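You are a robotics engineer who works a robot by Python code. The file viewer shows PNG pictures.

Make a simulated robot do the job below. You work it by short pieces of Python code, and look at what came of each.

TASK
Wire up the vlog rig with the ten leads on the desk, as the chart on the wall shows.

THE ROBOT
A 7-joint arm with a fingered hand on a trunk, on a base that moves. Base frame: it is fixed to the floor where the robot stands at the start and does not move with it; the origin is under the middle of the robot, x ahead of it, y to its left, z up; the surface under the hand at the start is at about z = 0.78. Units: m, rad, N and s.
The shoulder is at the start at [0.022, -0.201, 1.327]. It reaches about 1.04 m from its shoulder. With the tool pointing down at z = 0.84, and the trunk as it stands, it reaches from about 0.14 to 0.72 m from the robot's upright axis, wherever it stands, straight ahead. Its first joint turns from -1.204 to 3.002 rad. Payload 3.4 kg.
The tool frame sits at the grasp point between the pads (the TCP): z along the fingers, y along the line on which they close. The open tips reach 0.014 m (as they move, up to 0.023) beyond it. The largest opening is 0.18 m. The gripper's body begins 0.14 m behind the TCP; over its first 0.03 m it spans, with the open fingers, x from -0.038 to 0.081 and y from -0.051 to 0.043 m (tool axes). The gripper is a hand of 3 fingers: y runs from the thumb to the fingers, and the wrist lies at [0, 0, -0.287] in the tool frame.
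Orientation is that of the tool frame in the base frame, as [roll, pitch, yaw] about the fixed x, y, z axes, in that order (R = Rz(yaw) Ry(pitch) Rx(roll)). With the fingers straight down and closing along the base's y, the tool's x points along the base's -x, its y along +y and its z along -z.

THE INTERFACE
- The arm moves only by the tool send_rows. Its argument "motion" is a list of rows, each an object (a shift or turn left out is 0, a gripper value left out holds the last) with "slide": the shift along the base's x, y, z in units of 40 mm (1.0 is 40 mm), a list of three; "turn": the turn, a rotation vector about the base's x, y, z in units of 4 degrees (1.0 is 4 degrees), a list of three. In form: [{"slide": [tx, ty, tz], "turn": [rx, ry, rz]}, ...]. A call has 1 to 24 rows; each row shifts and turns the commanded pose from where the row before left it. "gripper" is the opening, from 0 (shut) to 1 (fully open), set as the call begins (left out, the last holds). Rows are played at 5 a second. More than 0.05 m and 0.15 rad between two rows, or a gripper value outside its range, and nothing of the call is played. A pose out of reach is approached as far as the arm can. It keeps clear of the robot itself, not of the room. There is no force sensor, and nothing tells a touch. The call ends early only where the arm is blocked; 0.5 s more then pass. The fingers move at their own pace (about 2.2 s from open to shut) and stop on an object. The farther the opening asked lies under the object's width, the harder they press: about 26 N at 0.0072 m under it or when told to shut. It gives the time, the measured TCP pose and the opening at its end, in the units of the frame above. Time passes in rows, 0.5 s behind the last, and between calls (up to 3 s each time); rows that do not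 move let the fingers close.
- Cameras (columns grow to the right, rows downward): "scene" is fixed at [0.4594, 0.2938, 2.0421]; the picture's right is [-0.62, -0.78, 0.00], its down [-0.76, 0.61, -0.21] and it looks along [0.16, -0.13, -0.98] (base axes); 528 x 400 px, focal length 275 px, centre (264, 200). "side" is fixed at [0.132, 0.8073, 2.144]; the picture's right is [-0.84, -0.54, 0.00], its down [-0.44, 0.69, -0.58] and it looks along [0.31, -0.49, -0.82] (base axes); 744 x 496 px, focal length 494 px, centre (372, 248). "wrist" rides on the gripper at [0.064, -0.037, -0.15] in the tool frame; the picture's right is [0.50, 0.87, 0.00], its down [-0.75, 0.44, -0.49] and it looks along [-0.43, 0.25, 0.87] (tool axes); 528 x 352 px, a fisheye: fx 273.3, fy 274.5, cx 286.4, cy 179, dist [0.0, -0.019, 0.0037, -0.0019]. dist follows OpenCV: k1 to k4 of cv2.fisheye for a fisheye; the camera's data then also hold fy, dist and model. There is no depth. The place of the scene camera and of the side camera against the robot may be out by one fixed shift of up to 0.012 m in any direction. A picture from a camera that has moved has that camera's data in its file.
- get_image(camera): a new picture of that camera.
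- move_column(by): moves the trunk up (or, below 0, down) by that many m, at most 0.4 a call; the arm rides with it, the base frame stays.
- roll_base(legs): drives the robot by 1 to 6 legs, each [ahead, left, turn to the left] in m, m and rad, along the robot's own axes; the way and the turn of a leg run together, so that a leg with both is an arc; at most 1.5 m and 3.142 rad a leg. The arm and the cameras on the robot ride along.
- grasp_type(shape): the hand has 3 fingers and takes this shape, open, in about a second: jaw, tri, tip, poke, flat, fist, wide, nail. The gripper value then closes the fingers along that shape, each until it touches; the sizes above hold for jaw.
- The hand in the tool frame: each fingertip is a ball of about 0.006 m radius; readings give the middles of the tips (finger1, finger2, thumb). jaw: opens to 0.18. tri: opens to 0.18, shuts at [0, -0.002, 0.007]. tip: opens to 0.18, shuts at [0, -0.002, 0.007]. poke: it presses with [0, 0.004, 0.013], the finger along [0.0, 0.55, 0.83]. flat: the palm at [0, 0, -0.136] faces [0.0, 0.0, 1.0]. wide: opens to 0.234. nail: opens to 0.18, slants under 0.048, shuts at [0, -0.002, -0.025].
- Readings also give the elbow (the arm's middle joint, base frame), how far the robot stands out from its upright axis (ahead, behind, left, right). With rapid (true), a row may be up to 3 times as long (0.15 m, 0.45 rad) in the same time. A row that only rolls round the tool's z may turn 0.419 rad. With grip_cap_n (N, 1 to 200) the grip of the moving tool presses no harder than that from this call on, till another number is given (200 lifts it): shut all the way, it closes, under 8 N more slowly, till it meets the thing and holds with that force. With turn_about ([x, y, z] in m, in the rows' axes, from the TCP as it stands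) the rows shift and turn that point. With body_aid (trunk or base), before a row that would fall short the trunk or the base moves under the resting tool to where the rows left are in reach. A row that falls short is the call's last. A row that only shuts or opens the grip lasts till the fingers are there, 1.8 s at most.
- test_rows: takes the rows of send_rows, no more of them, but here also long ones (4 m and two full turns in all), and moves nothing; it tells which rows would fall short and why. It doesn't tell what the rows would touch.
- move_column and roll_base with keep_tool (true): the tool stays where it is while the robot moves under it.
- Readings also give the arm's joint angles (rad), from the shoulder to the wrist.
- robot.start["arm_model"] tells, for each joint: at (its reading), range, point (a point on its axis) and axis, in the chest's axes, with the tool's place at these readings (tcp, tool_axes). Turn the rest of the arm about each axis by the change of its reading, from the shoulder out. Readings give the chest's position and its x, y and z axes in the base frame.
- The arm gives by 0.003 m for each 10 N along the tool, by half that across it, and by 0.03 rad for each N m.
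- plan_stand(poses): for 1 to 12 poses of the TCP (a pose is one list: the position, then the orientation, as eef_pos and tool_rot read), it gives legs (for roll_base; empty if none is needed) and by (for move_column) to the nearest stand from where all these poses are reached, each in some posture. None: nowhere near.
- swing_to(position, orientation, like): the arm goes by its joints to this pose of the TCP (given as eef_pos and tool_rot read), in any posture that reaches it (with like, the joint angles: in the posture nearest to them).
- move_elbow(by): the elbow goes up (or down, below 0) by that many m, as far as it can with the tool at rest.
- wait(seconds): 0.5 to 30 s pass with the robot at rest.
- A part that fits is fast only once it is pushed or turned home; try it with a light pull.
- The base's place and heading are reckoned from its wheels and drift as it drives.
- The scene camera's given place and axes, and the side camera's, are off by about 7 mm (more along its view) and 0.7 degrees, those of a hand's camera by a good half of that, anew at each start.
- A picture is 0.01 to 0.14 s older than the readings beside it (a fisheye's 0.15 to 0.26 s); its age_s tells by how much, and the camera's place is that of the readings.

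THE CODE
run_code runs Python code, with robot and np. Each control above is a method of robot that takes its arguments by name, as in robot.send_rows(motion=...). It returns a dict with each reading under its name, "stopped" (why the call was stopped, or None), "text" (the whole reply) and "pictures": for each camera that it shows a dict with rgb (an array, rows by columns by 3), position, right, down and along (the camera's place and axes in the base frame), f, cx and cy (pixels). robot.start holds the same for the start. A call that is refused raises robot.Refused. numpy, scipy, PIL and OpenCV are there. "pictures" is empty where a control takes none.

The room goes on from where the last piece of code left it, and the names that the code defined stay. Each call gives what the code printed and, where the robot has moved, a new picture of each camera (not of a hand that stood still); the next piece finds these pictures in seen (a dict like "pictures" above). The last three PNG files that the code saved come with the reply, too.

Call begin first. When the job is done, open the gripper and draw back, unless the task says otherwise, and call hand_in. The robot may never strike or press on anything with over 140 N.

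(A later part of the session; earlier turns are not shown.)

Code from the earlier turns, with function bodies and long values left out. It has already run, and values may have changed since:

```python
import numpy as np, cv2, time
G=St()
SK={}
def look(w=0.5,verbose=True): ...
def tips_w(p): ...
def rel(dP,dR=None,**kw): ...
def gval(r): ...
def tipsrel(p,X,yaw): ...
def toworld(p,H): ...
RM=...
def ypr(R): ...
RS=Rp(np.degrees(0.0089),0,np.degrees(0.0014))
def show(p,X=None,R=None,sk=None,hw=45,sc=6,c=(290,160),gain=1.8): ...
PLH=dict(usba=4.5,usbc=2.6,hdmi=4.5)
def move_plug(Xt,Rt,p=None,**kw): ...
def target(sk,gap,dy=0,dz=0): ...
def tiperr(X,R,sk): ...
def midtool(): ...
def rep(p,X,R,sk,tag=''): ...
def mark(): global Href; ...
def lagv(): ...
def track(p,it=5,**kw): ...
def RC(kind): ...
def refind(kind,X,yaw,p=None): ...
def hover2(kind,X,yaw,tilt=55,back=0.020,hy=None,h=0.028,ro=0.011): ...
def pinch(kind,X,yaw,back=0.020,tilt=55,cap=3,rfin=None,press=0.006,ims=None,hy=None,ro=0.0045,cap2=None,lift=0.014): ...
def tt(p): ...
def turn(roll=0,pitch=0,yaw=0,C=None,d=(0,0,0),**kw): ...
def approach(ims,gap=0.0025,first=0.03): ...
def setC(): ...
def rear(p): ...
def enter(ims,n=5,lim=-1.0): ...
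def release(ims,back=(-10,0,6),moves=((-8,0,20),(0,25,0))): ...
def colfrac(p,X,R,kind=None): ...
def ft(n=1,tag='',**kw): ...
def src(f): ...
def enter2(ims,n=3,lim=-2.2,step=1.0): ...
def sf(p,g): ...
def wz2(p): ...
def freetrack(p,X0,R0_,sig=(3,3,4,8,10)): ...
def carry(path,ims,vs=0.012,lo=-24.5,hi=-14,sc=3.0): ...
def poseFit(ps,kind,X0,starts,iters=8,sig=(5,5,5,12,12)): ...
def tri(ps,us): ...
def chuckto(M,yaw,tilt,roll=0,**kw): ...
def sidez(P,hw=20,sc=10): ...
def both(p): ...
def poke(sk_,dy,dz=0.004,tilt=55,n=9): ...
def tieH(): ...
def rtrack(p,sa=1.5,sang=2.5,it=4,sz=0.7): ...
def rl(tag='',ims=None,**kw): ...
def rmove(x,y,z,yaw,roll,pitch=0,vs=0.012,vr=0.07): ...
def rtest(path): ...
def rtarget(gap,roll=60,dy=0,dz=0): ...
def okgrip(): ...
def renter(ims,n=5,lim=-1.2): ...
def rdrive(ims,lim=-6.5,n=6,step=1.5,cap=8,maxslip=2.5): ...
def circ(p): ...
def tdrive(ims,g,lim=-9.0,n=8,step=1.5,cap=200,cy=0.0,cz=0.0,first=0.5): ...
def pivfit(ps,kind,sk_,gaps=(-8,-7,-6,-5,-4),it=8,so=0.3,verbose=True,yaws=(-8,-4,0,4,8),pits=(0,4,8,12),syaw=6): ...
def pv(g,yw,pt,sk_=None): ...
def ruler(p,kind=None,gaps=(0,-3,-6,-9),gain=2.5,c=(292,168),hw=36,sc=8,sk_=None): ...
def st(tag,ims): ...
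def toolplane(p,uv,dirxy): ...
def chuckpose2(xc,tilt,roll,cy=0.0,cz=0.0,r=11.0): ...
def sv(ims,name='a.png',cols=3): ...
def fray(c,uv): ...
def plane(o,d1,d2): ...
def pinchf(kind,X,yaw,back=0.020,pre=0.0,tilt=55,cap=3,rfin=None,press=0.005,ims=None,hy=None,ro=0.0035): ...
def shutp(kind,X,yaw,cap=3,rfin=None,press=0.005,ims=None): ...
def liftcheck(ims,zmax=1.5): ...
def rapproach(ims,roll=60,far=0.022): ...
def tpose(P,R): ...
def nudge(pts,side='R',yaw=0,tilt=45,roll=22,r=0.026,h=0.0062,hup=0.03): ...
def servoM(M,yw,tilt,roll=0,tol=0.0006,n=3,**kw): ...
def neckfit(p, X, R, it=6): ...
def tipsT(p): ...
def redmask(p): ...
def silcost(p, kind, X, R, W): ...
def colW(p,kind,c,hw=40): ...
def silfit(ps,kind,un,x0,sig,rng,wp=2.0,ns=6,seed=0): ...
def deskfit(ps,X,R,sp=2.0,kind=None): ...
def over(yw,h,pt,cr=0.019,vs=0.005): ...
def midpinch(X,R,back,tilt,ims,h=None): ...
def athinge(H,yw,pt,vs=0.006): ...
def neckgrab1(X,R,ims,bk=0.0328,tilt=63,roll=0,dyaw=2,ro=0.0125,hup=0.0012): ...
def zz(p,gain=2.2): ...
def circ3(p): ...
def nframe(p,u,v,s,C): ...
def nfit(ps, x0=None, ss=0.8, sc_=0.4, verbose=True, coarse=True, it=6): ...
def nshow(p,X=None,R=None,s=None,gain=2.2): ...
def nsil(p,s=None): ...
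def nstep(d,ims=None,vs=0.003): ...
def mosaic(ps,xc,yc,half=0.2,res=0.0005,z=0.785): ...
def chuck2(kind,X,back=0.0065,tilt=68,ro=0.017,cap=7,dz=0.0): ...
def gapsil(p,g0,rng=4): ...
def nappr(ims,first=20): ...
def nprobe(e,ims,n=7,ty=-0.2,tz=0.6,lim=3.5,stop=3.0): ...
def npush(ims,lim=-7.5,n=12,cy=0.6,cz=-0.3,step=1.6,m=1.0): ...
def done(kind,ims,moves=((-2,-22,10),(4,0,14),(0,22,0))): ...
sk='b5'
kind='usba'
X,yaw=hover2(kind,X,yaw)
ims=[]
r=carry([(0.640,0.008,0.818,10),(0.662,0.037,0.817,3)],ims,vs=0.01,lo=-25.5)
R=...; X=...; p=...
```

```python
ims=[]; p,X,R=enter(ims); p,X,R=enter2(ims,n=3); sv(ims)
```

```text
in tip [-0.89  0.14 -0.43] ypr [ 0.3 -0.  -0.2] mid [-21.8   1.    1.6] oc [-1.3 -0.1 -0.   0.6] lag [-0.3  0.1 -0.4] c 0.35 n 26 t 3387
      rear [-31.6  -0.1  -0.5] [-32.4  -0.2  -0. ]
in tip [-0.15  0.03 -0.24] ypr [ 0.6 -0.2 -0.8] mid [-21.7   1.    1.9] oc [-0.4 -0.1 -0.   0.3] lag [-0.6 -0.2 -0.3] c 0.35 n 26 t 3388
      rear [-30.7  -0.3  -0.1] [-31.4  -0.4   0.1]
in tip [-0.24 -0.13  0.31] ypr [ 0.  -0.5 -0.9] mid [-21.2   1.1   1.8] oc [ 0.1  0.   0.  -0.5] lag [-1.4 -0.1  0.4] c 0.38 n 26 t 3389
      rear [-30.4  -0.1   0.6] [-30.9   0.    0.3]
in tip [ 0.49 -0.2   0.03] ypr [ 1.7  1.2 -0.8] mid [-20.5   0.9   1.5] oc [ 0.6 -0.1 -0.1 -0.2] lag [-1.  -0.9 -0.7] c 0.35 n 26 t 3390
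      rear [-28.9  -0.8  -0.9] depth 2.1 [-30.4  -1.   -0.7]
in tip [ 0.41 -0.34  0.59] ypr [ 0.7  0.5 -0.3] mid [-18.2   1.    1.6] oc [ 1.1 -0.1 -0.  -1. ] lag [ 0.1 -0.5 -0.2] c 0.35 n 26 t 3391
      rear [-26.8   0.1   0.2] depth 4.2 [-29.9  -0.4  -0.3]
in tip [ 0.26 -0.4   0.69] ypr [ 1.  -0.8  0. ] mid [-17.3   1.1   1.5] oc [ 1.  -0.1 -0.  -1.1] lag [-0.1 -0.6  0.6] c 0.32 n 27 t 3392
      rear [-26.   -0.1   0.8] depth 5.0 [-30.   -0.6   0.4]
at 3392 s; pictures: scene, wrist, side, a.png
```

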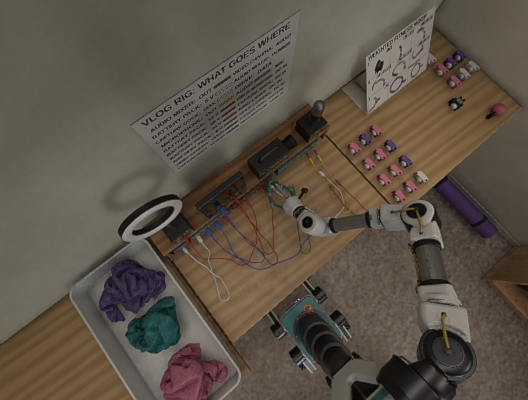

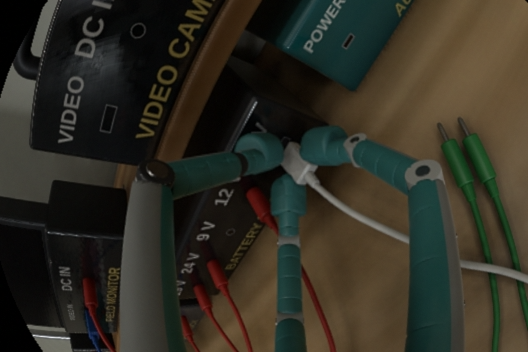

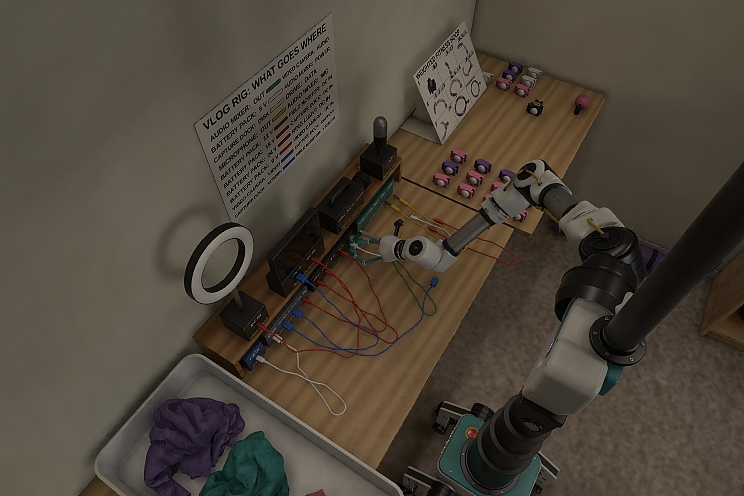

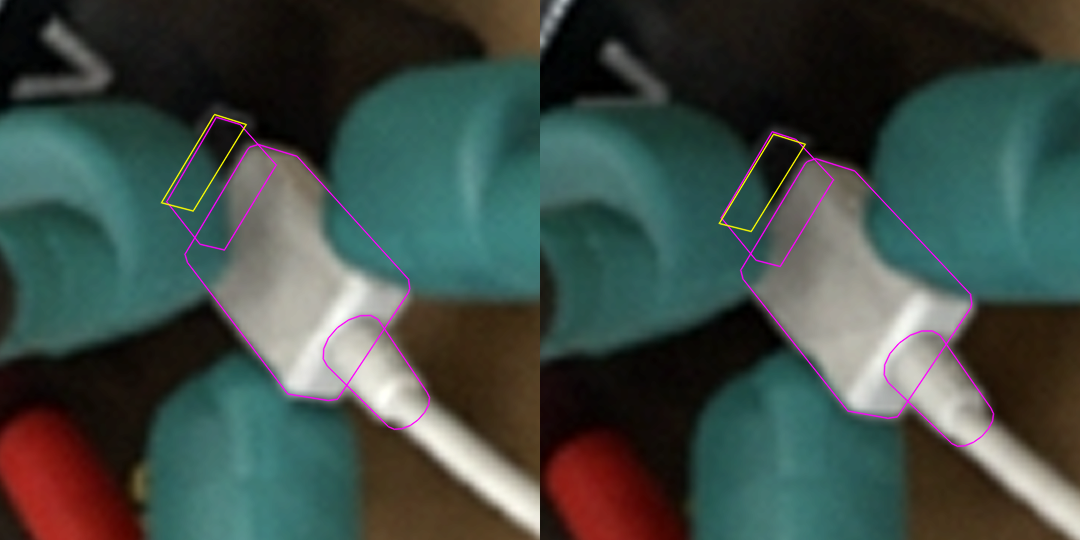

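```python
ims=[]; print(RM['usba'],PLH['usba'])
rel(RS@np.array([-4,0,0])*1e-3,vs=0.003); mark(); p,X,R=ft(1,'back'); ims.append(show(p,X,R,sk,hw=30,sc=9,c=(280,142),gain=3)); ims.append(show(p,None,None,None,hw=30,sc=9,c=(280,142),gain=3))
rel(RS@np.array([-6,8,-6])*1e-3,vs=0.005); p,X,R=ft(1,'back'); ims.append(show(p,X,R,sk,hw=30,sc=9,c=(285,130),gain=3)); ims.append(show(p,None,None,None,hw=30,sc=9,c=(285,130),gain=4.5))
sv(ims,cols=2)
```

```text
{'rnd': 0, 'Lb': 26, 'wb': 16.5, 'hb': 8.1, 'ch': 1.0, 'Lt': 8.9, 'wt': 12.15, 'ht': 3.8, 'r0': 3.6, 'r1': 2.6, 'Lr': 11} 4.5
back tip [-1.53  0.46  2.13] ypr [1.1 1.2 0.9] mid [-18.6   0.9   1.6] oc [ 0.2  1.2  0.6 -2.4] lag [-3.2  0.6  0.6] c 0.35 n 26 t 3393
back tip [-7.47  8.41 -4.3 ] ypr [ 1.   1.2 -0. ] mid [-19.    0.9   1.7] oc [-15.    5.2   2.5  10.6] lag [-3.7  0.5  0.4] c 0.34 n 22 t 3395
at 3395 s; pictures: scene, wrist, side, a.png
```

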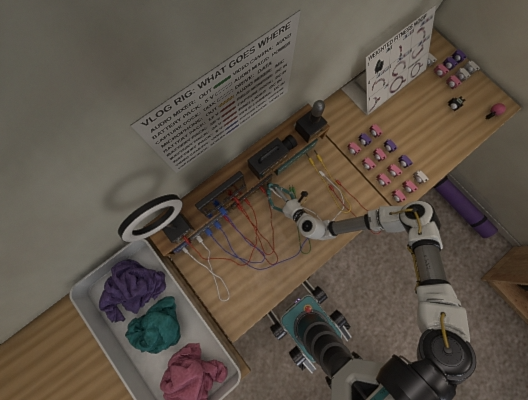

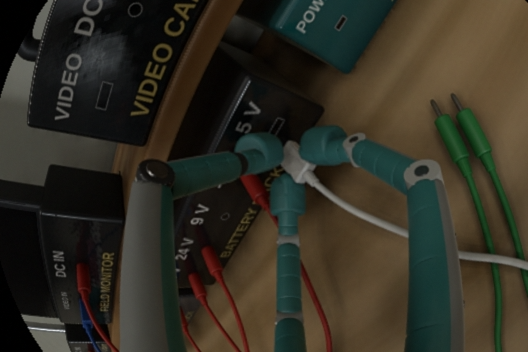

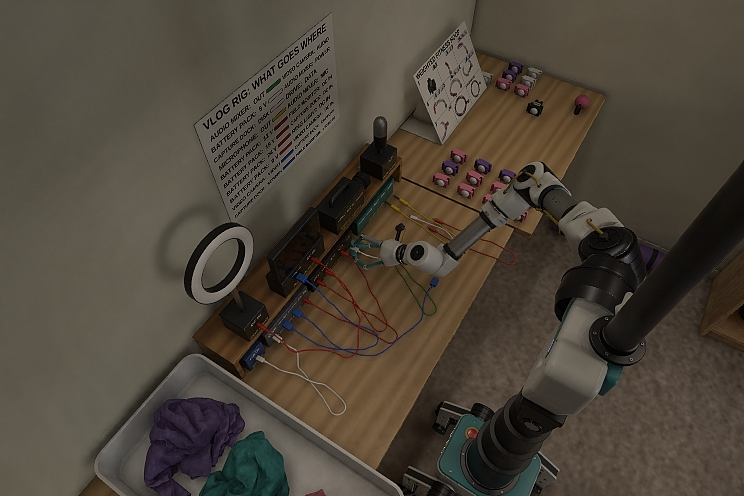

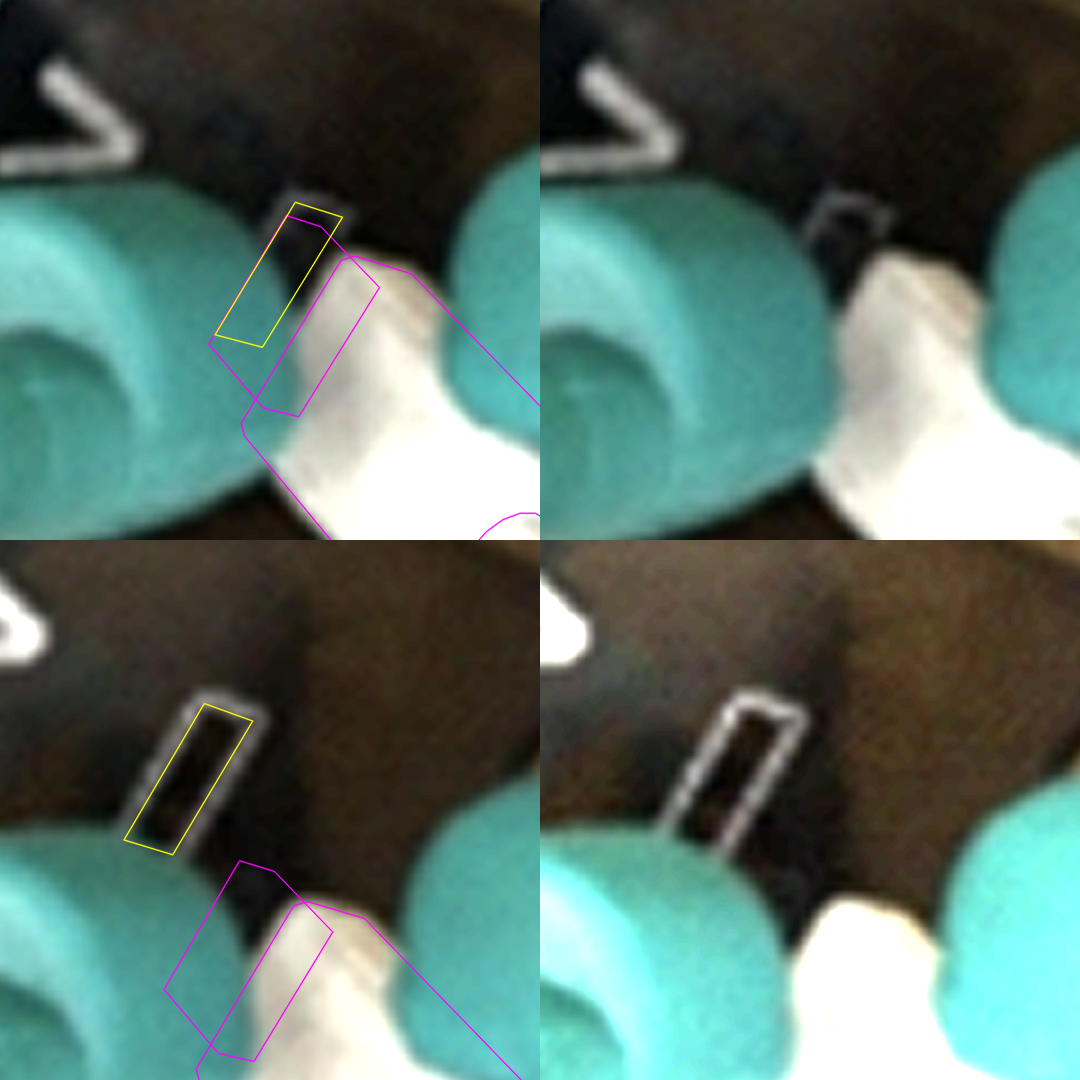

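```python
ims=[]; G.tz=1.8
p,X,R=approach(ims,first=0)
setC(); e=tiperr(X,R,sk)
rel(RS@np.array([-e[0]-0.4,-e[1]*0.7,-e[2]*0.7])*1e-3,vs=0.0015); p,X,R=ft(2,'in'); print('      rear',np.round(rear(p),1)); ims.append(show(p,X,R,sk)); sv(ims)
```

```text
8 tip [-8.49  0.51 -1.31] ypr [ 0.2 -0.2  0.2] mid [-19.4   0.8   2.1] oc [-9.8 -0.1 -0.   2. ] lag [-1.2 -7.7  4.1] c 0.32 n 27 t 3396
3 tip [-2.61  0.54  0.14] ypr [ 0.1 -0.2  0.1] mid [-19.    0.9   1.7] oc [-2.7  0.5  0.2  0.1] lag [-0.4 -7.   3.9] c 0.34 n 26 t 3398
al tip [-2.34 -0.01 -0.3 ] ypr [ 0.3 -0.5 -0.2] mid [-19.1   0.8   1.7] oc [-2.6 -0.1 -0.1  0.4] lag [-0.3 -7.4  3.7] c 0.39 n 26 t 3400
in tip [-0.84 -1.24  0.09] ypr [ 1.  -1.5  0.1] mid [-18.8   0.9   1.7] oc [-0.3 -1.  -0.4 -0.8] lag [-0.  -1.4  0.7] c 0.37 n 25 t 3402
      rear [-28.5  -1.6   0.8]
at 3402 s; pictures: scene, wrist, side, a.png
```

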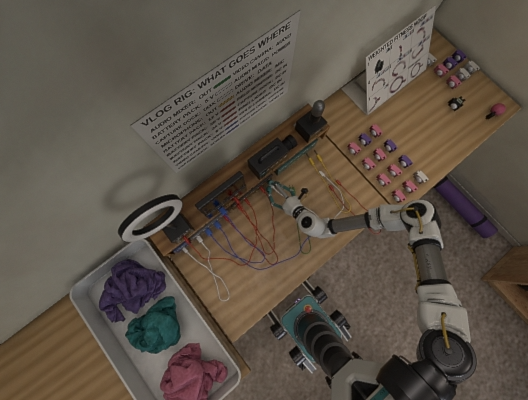

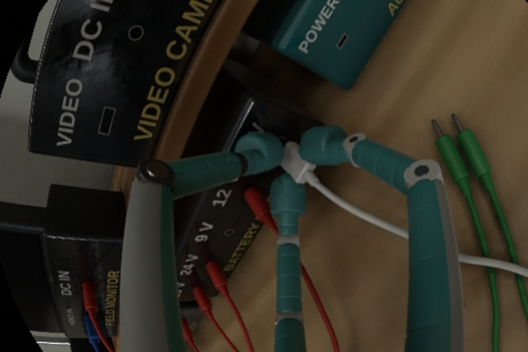

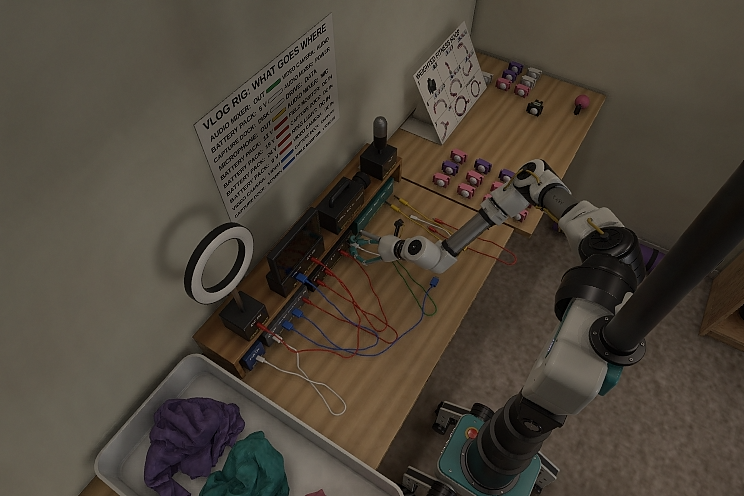

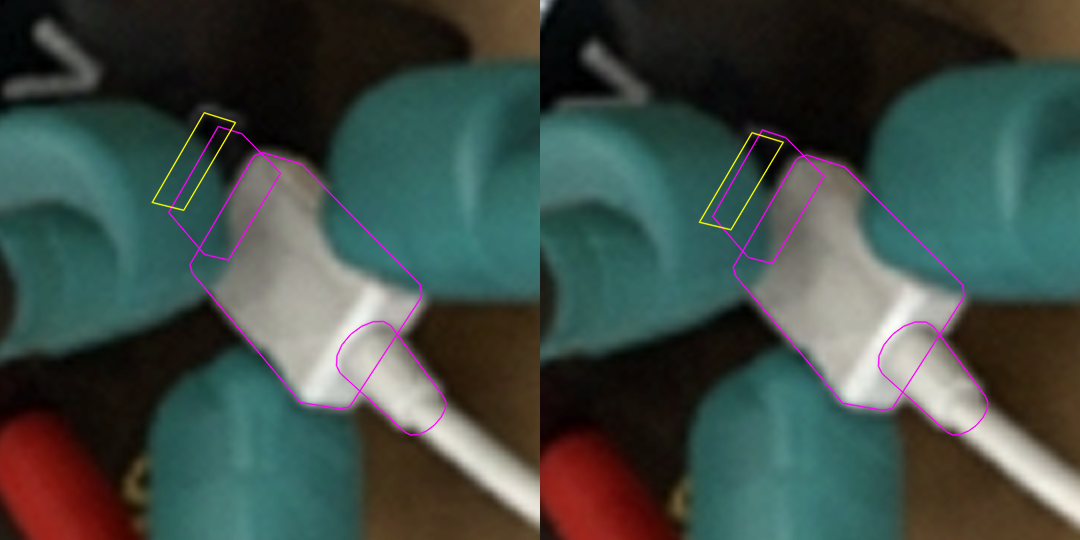

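```python
ims=[]
def fstep(dx,ty=0,tz=0.1,n=1,g=0.7,**kw):
    p=G.p; X,R=toworld(p,G.H); e=tiperr(X,R,sk)
    rel(RS@np.array([dx,np.clip(ty-e[1],-1.5,1.5)*g,np.clip(tz-e[2],-1.5,1.5)*g])*1e-3,vs=0.0015,**kw); p,X,R=ft(n,'f'); print('      rear',np.round(rear(p),1),G.r['width']); return p,X,R
p,X,R=fstep(-0.3,g=0.8)
for k in range(3):
    e=tiperr(X,R,sk)
    if np.abs(e[1:]).max()<0.35: break
    p,X,R=fstep(0,g=0.6)
ims.append(show(p,X,R,sk))
m0=(R.T@(p['Pt']+p['Rt']@midtool()-X)*1e3)[0]
for k in range(4):
    p,X,R=fstep(0.7,g=0.5); m=(R.T@(p['Pt']+p['Rt']@midtool()-X)*1e3)[0]
    if m-m0>0.7: break
ims.append(show(p,X,R,sk)); sv(ims)
```

```text
f tip [-0.52 -1.02 -0.2 ] ypr [-0.6 -0.1  0.2] mid [-19.2   0.8   2. ] oc [-0.3 -0.9 -0.4 -0.3] lag [ 0.2 -1.5  0. ] c 0.32 n 26 t 3402
      rear [-28.6  -0.7   0.2] 0.0178
f tip [-0.56  0.07 -0.39] ypr [-0.8 -1.  -0.6] mid [-19.3   0.8   2.1] oc [-0.9 -0.1 -0.   0.5] lag [ 0.1 -0.9  0.2] c 0.34 n 26 t 3403
      rear [-28.7   0.5   0.5] 0.0178
f tip [-0.58  0.05 -0.35] ypr [-0.8 -1.1 -0.5] mid [-19.2   0.8   2. ] oc [-0.9 -0.1 -0.   0.5] lag [ 0.1 -0.9 -0.1] c 0.37 n 25 t 3404
      rear [-28.7   0.5   0.5] 0.0178
f tip [-0.49  0.07 -0.3 ] ypr [-0.8 -0.8 -0.3] mid [-19.3   0.7   2.1] oc [-0.8 -0.  -0.   0.4] lag [-0.6 -0.9 -0.3] c 0.35 n 26 t 3405
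      rear [-28.7   0.4   0.5] 0.0178
f tip [-0.48  0.13 -0.16] ypr [-1.1 -2.  -0.3] mid [-18.8   0.9   1.9] oc [-0.7  0.1  0.   0.3] lag [-0.8 -0.5 -0.1] c 0.35 n 25 t 3406
      rear [-28.1   0.8   1. ] 0.0178
f tip [-0.21  0.09 -0.26] ypr [-0.7 -2.4 -0.2] mid [-18.4   1.    1.9] oc [-0.5 -0.  -0.   0.4] lag [-0.8 -0.6 -0.1] c 0.33 n 25 t 3407
      rear [-27.4   0.6   1.1] 0.0178
at 3407 s; pictures: scene, wrist, side, a.png
```

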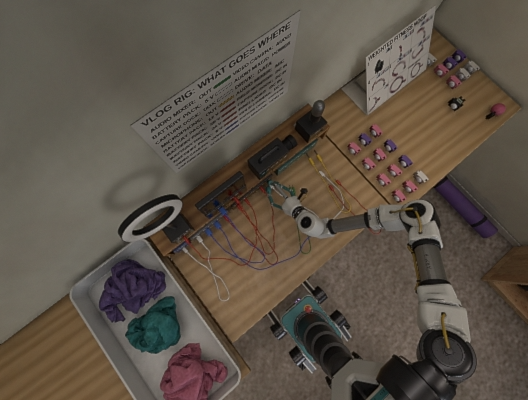

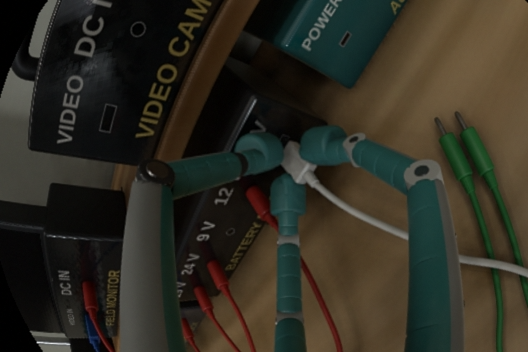

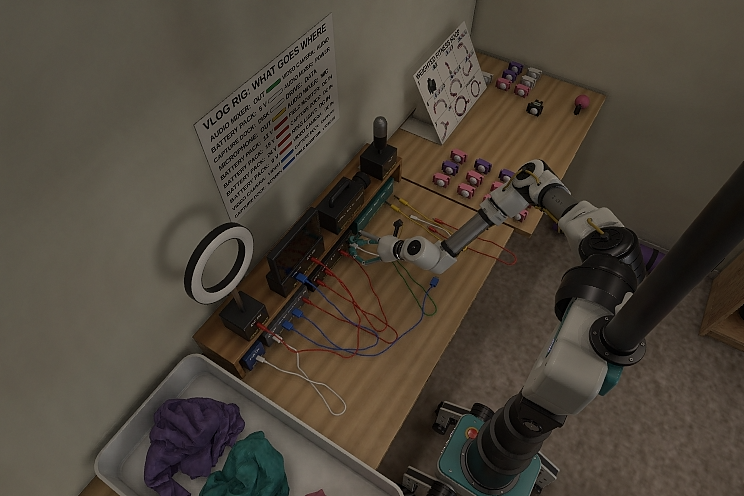

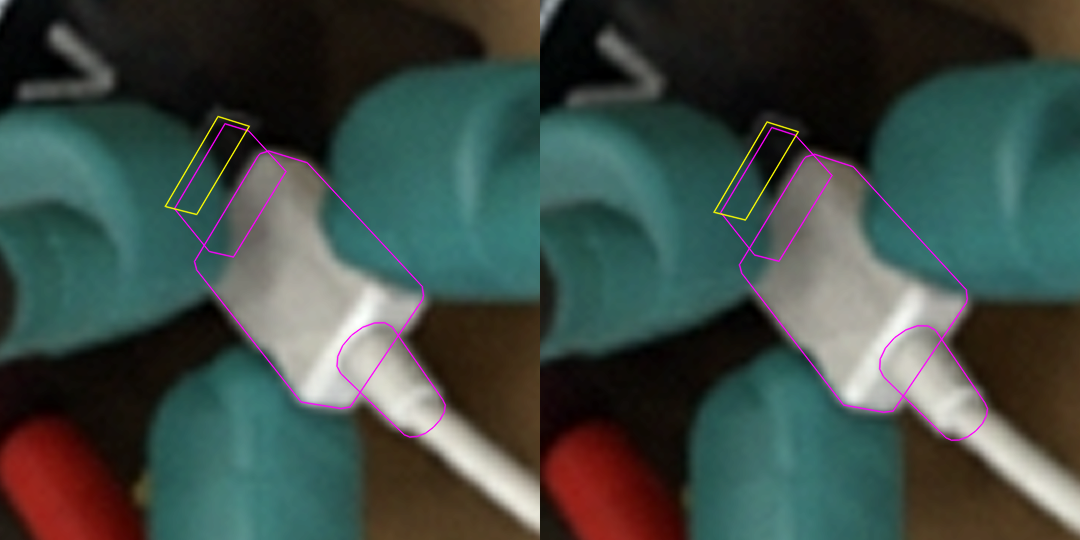

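```python
ims=[]
rel(RS@np.array([-2.8,0,0.3])*1e-3,vs=0.002); p,X,R=ft(1,'back')
Xt,Rt=target(sk,0.002,dy=-0.0003,dz=0.0009); move_plug(Xt,Rt,vs=0.003); p,X,R=ft(2,'al')
for k in range(3):
    e=tiperr(X,R,sk)
    if np.abs(e[1:]-[-0.3,0.9]).max()<0.35: break
    p,X,R=fstep(0,-0.3,0.9,g=0.6)
mark(); m0=(R.T@(p['Pt']+p['Rt']@midtool()-X)*1e3)[0]
for k in range(7):
    p,X,R=fstep(0.7,-0.3,0.9,g=0.4); m=(R.T@(p['Pt']+p['Rt']@midtool()-X)*1e3)[0]
    if m-m0>0.8 or tiperr(X,R,sk)[0]>2: break
ims.append(show(p,X,R,sk)); sv(ims)
```

```text
back tip [-1.49  0.91  0.29] ypr [0.2 0.1 0.4] mid [-19.1   0.9   1.9] oc [-1.6  0.9  0.4  0.1] lag [-0.1 -0.3 -1. ] c 0.34 n 26 t 3408
al tip [-1.94  0.81  1.6 ] ypr [ 0.2 -0.2  0.1] mid [-19.1   0.9   1.9] oc [-0.8  1.3  0.6 -1.6] lag [-0.1  0.6 -0.2] c 0.35 n 25 t 3410
f tip [-1.95  0.29  1.1 ] ypr [0.  0.1 0.1] mid [-19.1   0.9   1.9] oc [-1.1  0.6  0.3 -1.2] lag [-0.   0.9 -0.5] c 0.30 n 26 t 3411
      rear [-29.9   0.4   1.2] 0.0178
f tip [-1.7   0.26  0.87] ypr [ 0.2 -0.6 -0.3] mid [-19.3   0.9   2.1] oc [-1.   0.5  0.2 -1. ] lag [ 0.   1.  -0.1] c 0.34 n 25 t 3412
      rear [-29.9   0.2   1.5] 0.0178
f tip [-1.57  0.12  1.13] ypr [ 0.2 -0.1  0.1] mid [-19.4   0.8   2.1] oc [-0.6  0.5  0.2 -1.4] lag [ 0.1  1.2 -0. ] c 0.35 n 25 t 3412
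      rear [-29.8   0.1   1.6] 0.0178
f tip [-1.61 -1.92  2.02] ypr [-0.1  0.6  0.2] mid [-19.    0.9   2. ] oc [ 1.  -0.9 -0.4 -3.7] lag [-0.4 -1.7  0.5] c 0.30 n 25 t 3414
      rear [-29.6  -1.8   2. ] 0.0178
f tip [-0.87 -1.41  0.98] ypr [ 0.3 -0.5 -0.1] mid [-19.1   0.9   1.8] oc [ 0.6 -0.8 -0.4 -2.1] lag [-0.4 -1.9  0.3] c 0.33 n 26 t 3414
      rear [-28.8  -1.4   1.4] 0.0178
f tip [-0.3  -0.92 -0.12] ypr [-0.9 -1.7  0.2] mid [-18.8   1.    1.8] oc [-0.  -0.8 -0.4 -0.4] lag [-0.2 -1.2 -0.1] c 0.36 n 25 t 3416
      rear [-27.9  -0.3   0.9] 0.0178
f tip [-0.14 -0.89  0.12] ypr [-1.4 -2.4  0.8] mid [-18.6   0.9   2. ] oc [ 0.3 -0.7 -0.3 -0.6] lag [-0.5 -1.3  0.2] c 0.35 n 26 t 3416
      rear [-27.6  -0.1   1.6] 0.0178
f tip [ 0.3  -0.7   0.08] ypr [-3.4 -3.7 -0.2] mid [-18.4   0.9   2.1] oc [ 0.6 -0.6 -0.2 -0.5] lag [-0.4 -0.3  0.5] c 0.33 n 25 t 3417
      rear [-26.7   1.1   2.2] 0.018
at 3417 s; pictures: scene, wrist, side, a.png
```

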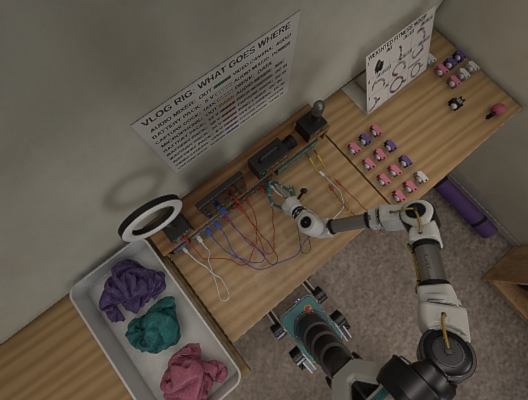

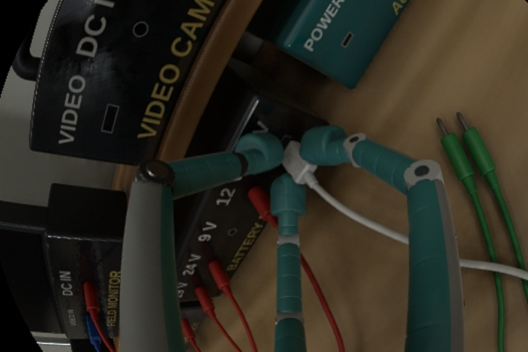

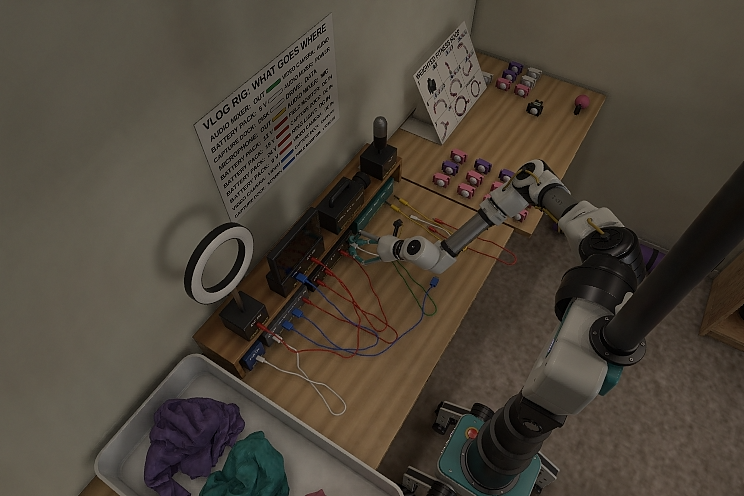

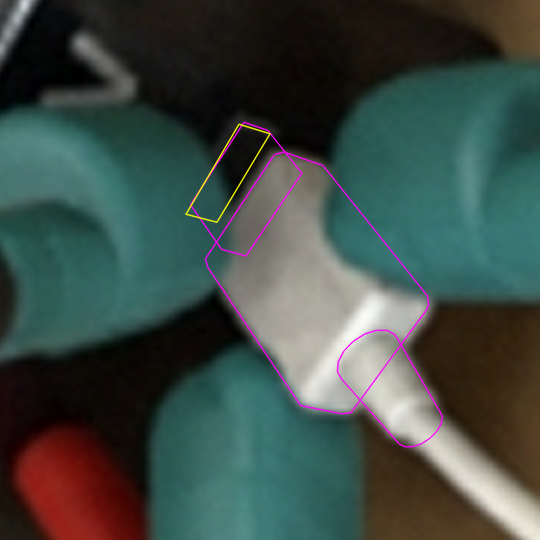

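```python
ims=[]
for k in range(3):
    r=rear(G.p)
    if abs(r[1]+0.3)<0.4 and abs(r[2]-0.3)<0.4: break
    rel(RS@np.array([0.1,(-0.3-r[1])*0.6,(0.3-r[2])*0.6])*1e-3,vs=0.0015); p,X,R=ft(1,'sq'); print('      rear',np.round(rear(p),1))
rel([0,0,0],grip_cap_n=7,hold=3); p,X,R=ft(1,'firm'); print(G.r['width'],tt(p)); ims.append(show(p,X,R,sk))
m0=(R.T@(p['Pt']+p['Rt']@midtool()-X)*1e3)[0]
for k in range(4):
    r=rear(G.p); rel(RS@np.array([0.9,(-0.3-r[1])*0.5,(0.3-r[2])*0.5])*1e-3,vs=0.0015); p,X,R=ft(1,'push'); print('      rear',np.round(rear(p),1),G.r['width']); m=(R.T@(p['Pt']+p['Rt']@midtool()-X)*1e3)[0]
    if m-m0>1.3 or tiperr(X,R,sk)[0]>3: break
ims.append(show(p,X,R,sk)); sv(ims)
```

```text
sq tip [ 0.48 -0.66 -0.12] ypr [-0.3 -1.   0.6] mid [-18.4   0.8   2. ] oc [ 0.6 -0.6 -0.3 -0.2] lag [-0.5 -1.1  0.1] c 0.36 n 26 t 3418
      rear [-26.8  -0.5   0.7]
firm tip [-0.55 -0.56  0.46] ypr [-0.5  3.6 -0. ] mid [-16.6   1.    2.4] oc [ 0.1 -0.3 -0.1 -0.9] lag [-0.1 -0.8 -0.6] c 0.23 n 26 t 3420
0.0154 [[12.6, 7.2, 7.6], [-12.8, 6.5, 8.2], [0.4, -14.1, 6.8]]
push tip [ 0.07 -0.58  0.43] ypr [ 0.   1.9 -0.5] mid [-17.    1.    2.4] oc [ 0.7 -0.3 -0.1 -0.9] lag [-0.7 -1.   0.1] c 0.24 n 26 t 3422
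      rear [-26.   -0.5   0.8] 0.0157
push tip [ 0.31 -0.44  0.28] ypr [-0.   2.1 -0.3] mid [-16.6   0.9   2.1] oc [ 0.7 -0.3 -0.1 -0.6] lag [-1. -1. -0.] c 0.20 n 27 t 3423
      rear [-25.4  -0.4   0.4] 0.0157
push tip [ 0.21 -0.55  1.08] ypr [-0.7  1.8 -0.4] mid [-15.6   0.7   1.4] oc [ 1.4 -0.1 -0.  -1.7] lag [-0.9 -1.2  0.4] c 0.23 n 26 t 3424
      rear [-24.5  -0.6   0.8] 0.0163
push tip [ 1.13 -0.3   0.22] ypr [0.2 3.8 0.5] mid [-16.    0.9   2. ] oc [ 1.4 -0.2 -0.1 -0.5] lag [-1.4 -1.2 -0.5] c 0.25 n 27 t 3425
      rear [-24.1  -0.4  -0.3] 0.0156
at 3425 s; pictures: scene, wrist, side, a.png
```

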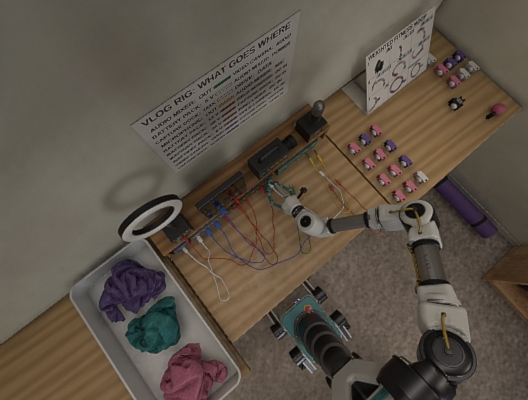

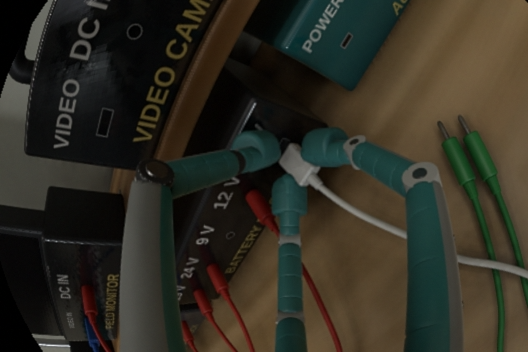

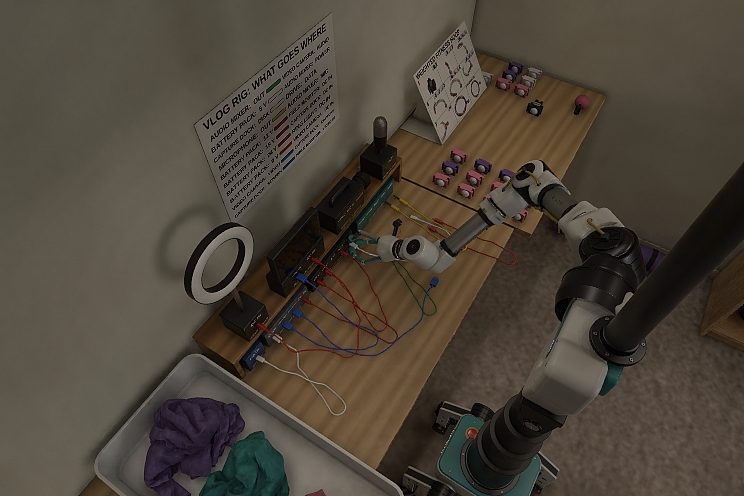

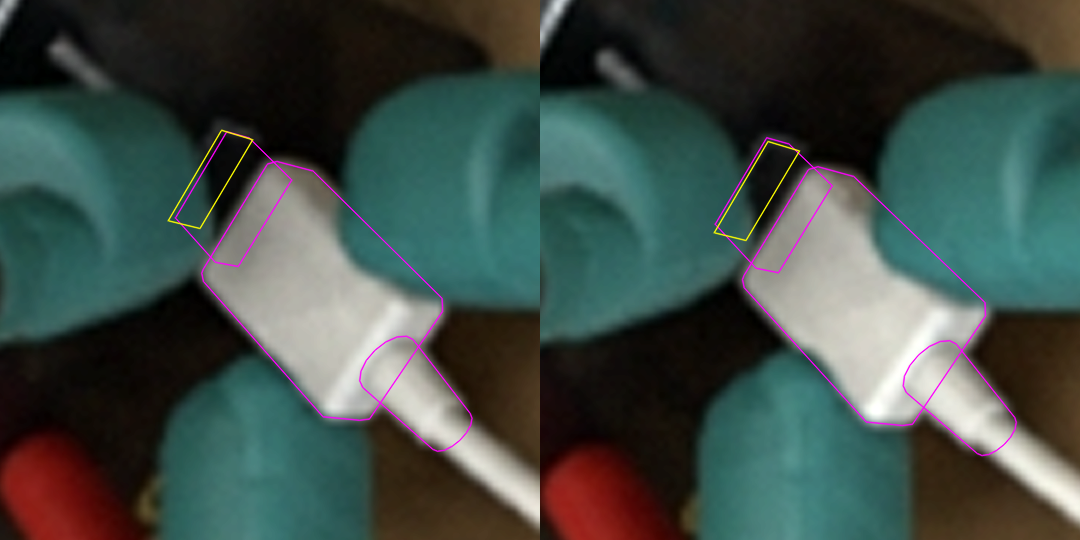

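```python
ims=[]
rel(RS@np.array([0.3,0,0.6])*1e-3,vs=0.0015,gripper=gval(RC(kind)-0.0027),grip_cap_n=10,hold=2); p,X,R=ft(1,'firm'); print(G.r['width'],tt(p),np.round(rear(p),1)); ims.append(show(p,X,R,sk))
m0=(R.T@(p['Pt']+p['Rt']@midtool()-X)*1e3)
if m0[2]<3.0:
  for k in range(5):
    r=rear(G.p); rel(RS@np.array([1.0,(-0.3-r[1])*0.5,(0.9-r[2])*0.5])*1e-3,vs=0.0015); p,X,R=ft(1,'push'); th=(tips_w(p)[2]-SK[sk])@RS*1e3; print('      rear',np.round(rear(p),1),G.r['width'],'thumb',np.round(th,1)); m=(R.T@(p['Pt']+p['Rt']@midtool()-X)*1e3)
    if m[0]-m0[0]>2.0 or th[0]>-7.5 or m[2]>3.2: break
ims.append(show(p,X,R,sk)); sv(ims)
```

```text
firm tip [ 0.32 -0.53  0.81] ypr [ 1.5  4.2 -0.5] mid [-13.1   1.    2.6] oc [ 1.2 -0.1 -0.1 -1.3] lag [ 0.2 -1.8  0.5] c 0.24 n 26 t 3427
0.0125 [[11.8, 8.6, 8.5], [-12.2, 7.8, 7.8], [-0.1, -13.1, 6.9]] [-22.1  -1.1   1.2]
push tip [ 0.85  0.29 -0.11] ypr [ 1.2  0.2 -0. ] mid [-13.6   0.5   1.6] oc [0.6 0.2 0.1 0.3] lag [-0.6 -1.8  0.1] c 0.28 n 26 t 3428
      rear [-21.9  -0.6   0.7] 0.014 thumb [-10.9   0.4  17.8]
push tip [ 0.64 -0.07  0.24] ypr [ 1.   2.8 -1.6] mid [-12.7   0.7   1.7] oc [ 0.9  0.   0.  -0.3] lag [-1.  -2.  -0.5] c 0.23 n 27 t 3429
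      rear [-21.3  -0.7   0.2] 0.0131 thumb [-10.3   0.4  17.3]
push tip [ 0.8  -0.07  0.24] ypr [-1.   0.4 -0.7] mid [-12.5   0.5   1.5] oc [ 1.   0.   0.  -0.3] lag [-1.6 -1.7  0. ] c 0.25 n 26 t 3430
      rear [-20.9  -0.2   1.1] 0.0126 thumb [-9.9  0.8 18.2]
push tip [1.1  0.16 0.19] ypr [ 0.1  2.1 -0.3] mid [-12.3   0.6   1.7] oc [ 1.2  0.2  0.1 -0.1] lag [-2.2 -1.8 -0.4] c 0.28 n 26 t 3432
      rear [-20.5  -0.4   0.6] 0.0127 thumb [-9.5  0.6 17.7]
push tip [ 1.56  0.16 -0.18] ypr [ 0.3  0.3 -0.6] mid [-12.4   0.7   1.7] oc [1.3 0.1 0.  0.3] lag [-2.9 -1.9 -0.2] c 0.27 n 26 t 3433
      rear [-20.2  -0.4   0.9] 0.0127 thumb [-9.2  0.7 18. ]
at 3433 s; pictures: scene, wrist, side, a.png
```

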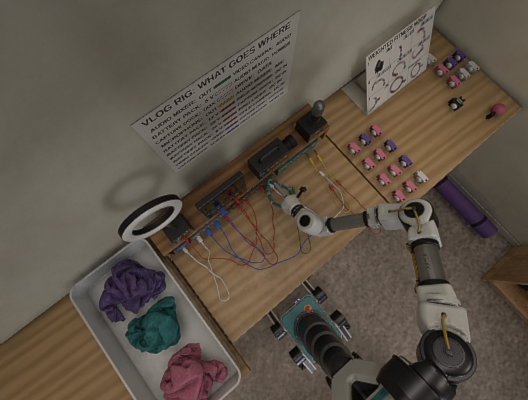

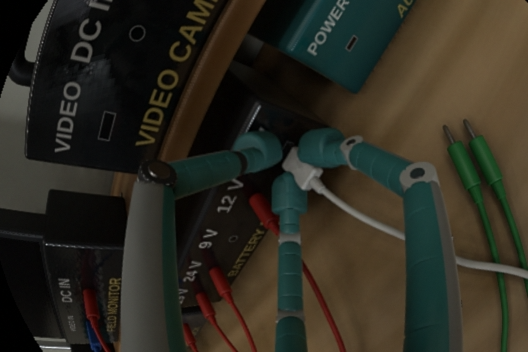

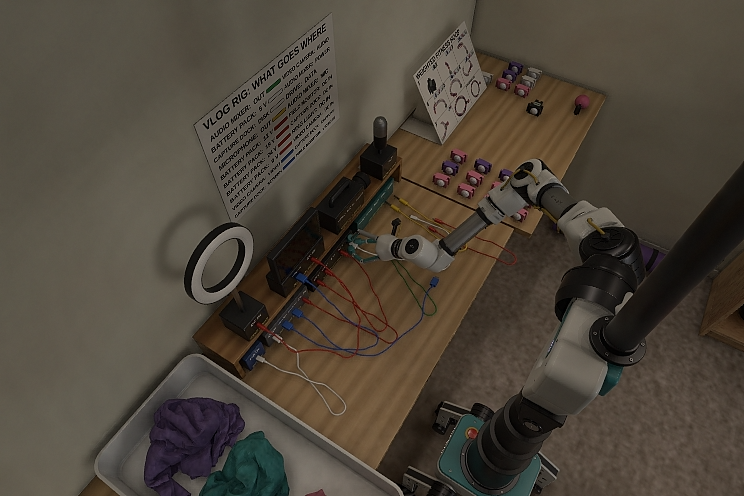

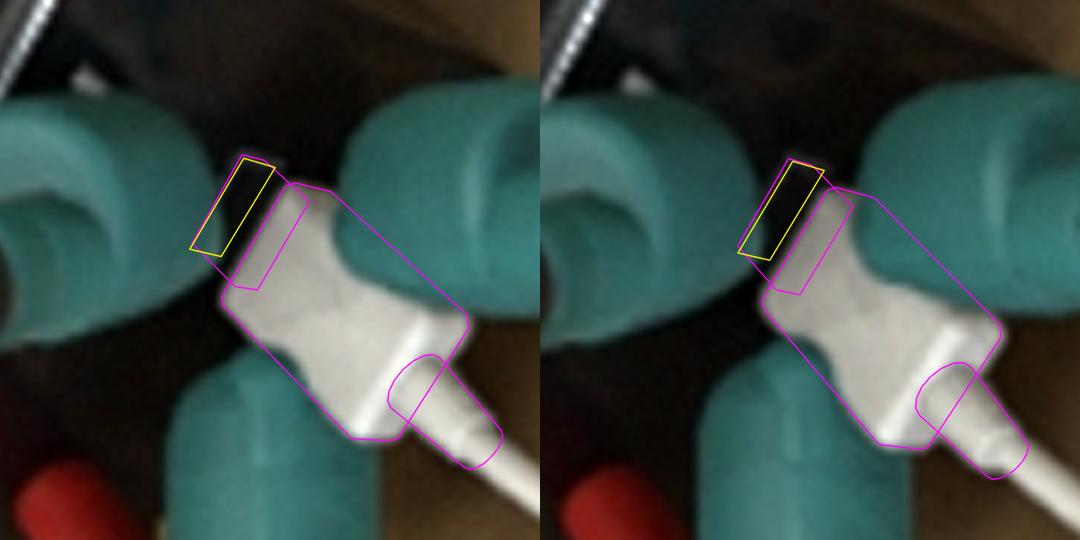

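```python
ims=[]; m0=(R.T@(p['Pt']+p['Rt']@midtool()-X)*1e3)
for k in range(5):
    r=rear(G.p); rel(RS@np.array([1.0,(-0.5-r[1])*0.5,(0.9-r[2])*0.5])*1e-3,vs=0.0015); p,X,R=ft(1,'push'); th=(tips_w(p)[2]-SK[sk])@RS*1e3; print('      rear',np.round(rear(p),1),G.r['width'],'thumb',np.round(th,1)); m=(R.T@(p['Pt']+p['Rt']@midtool()-X)*1e3)
    if m[0]-m0[0]>2.0 or th[0]>-7.0 or m[2]>3.2 or lagv()[0]<-6: break
ims.append(show(p,X,R,sk)); ims.append(show(p,None,None,None,hw=30,sc=9,c=(285,150),gain=3.5)); sv(ims)
```

```text
push tip [ 1.49 -0.21 -0.06] ypr [-0.7  2.4 -0.4] mid [-9.6  0.5  1.4] oc [ 1.5 -0.2 -0.1 -0. ] lag [-1.1 -2.1 -1.1] c 0.22 n 26 t 3434
      rear [-17.4  -0.7   0. ] 0.0132 thumb [-6.4 -0.4 16.3]
at 3434 s; pictures: scene, wrist, side, a.png
```

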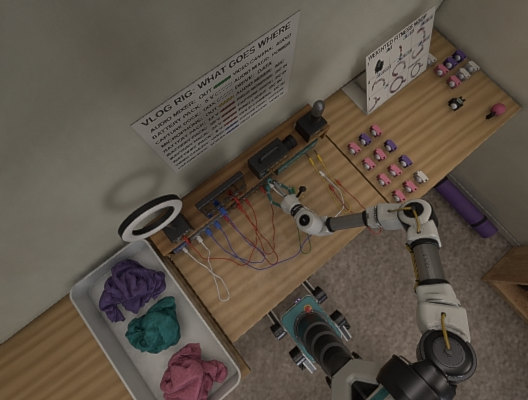

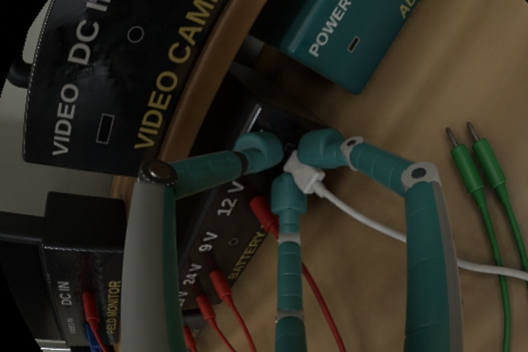

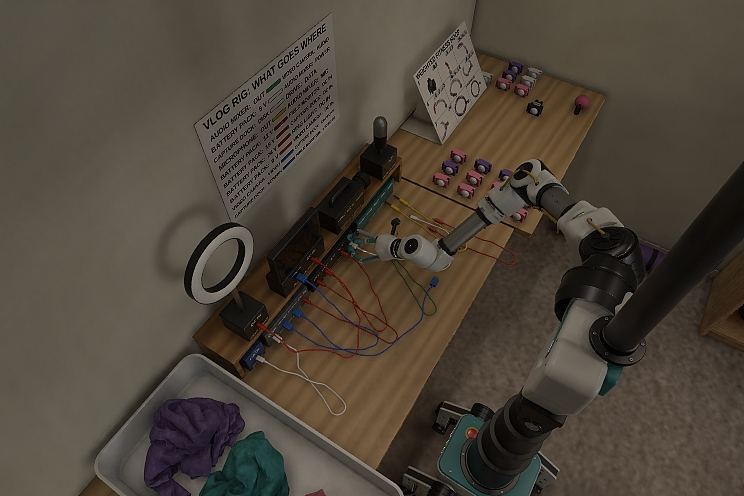

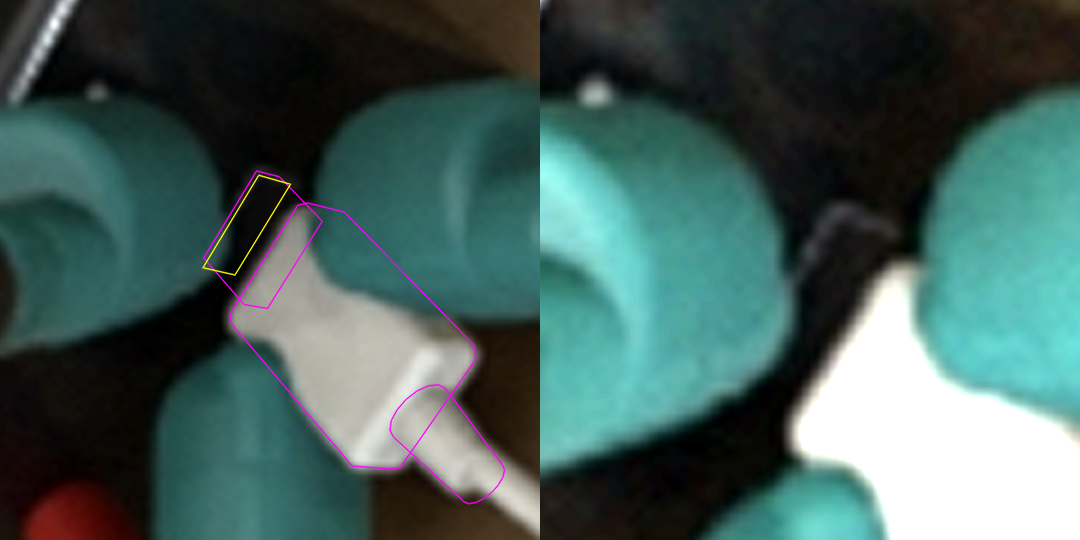

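```python
ims=[]
rel(RS@np.array([-1.0,0,0.3])*1e-3,vs=0.0015,grip_cap_n=4); p=look(0.5,False)
for k in range(3):
    turn(pitch=5,vs=0.003,vr=0.02); p=look(0.5,False); G.ft=[[],[],[]]; X,R=track(p,5); rep(p,X,R,sk,'turned'); th=(tips_w(p)-SK[sk])@RS*1e3; print(np.round(th,1).tolist(),G.r['width']); ims.append(show(p,X,R,sk))
    if abs(ypr(R)[1])>7: break
sv(ims)
```

```text
turned tip [ 0.2  -0.24  0.94] ypr [-0.3  3.1  0.2] mid [-9.3  0.7  1.9] dl 0.11 cost 0.26 nlm 27 t 3437
[[-18.6, -10.6, 2.1], [-17.4, 11.6, 1.5], [-9.1, 0.7, 17.7]] 0.0125
turned tip [-0.09  0.09  0.92] ypr [-2.3  4.   2.3] mid [-8.8  0.3  1.5] dl 0.11 cost 0.32 nlm 26 t 3439
[[-18.6, -10.2, 1.0], [-17.0, 12.2, 1.4], [-10.1, 1.3, 18.2]] 0.0126
turned tip [ 0.23 -0.15  1.16] ypr [-2.3  3.9 -1.2] mid [-9.3  0.3  1.6] dl 0.06 cost 0.33 nlm 22 t 3441
[[-18.8, -10.4, 1.3], [-17.1, 12.2, 1.8], [-11.8, 1.0, 19.3]] 0.0121
at 3441 s; pictures: scene, wrist, side, a.png
```

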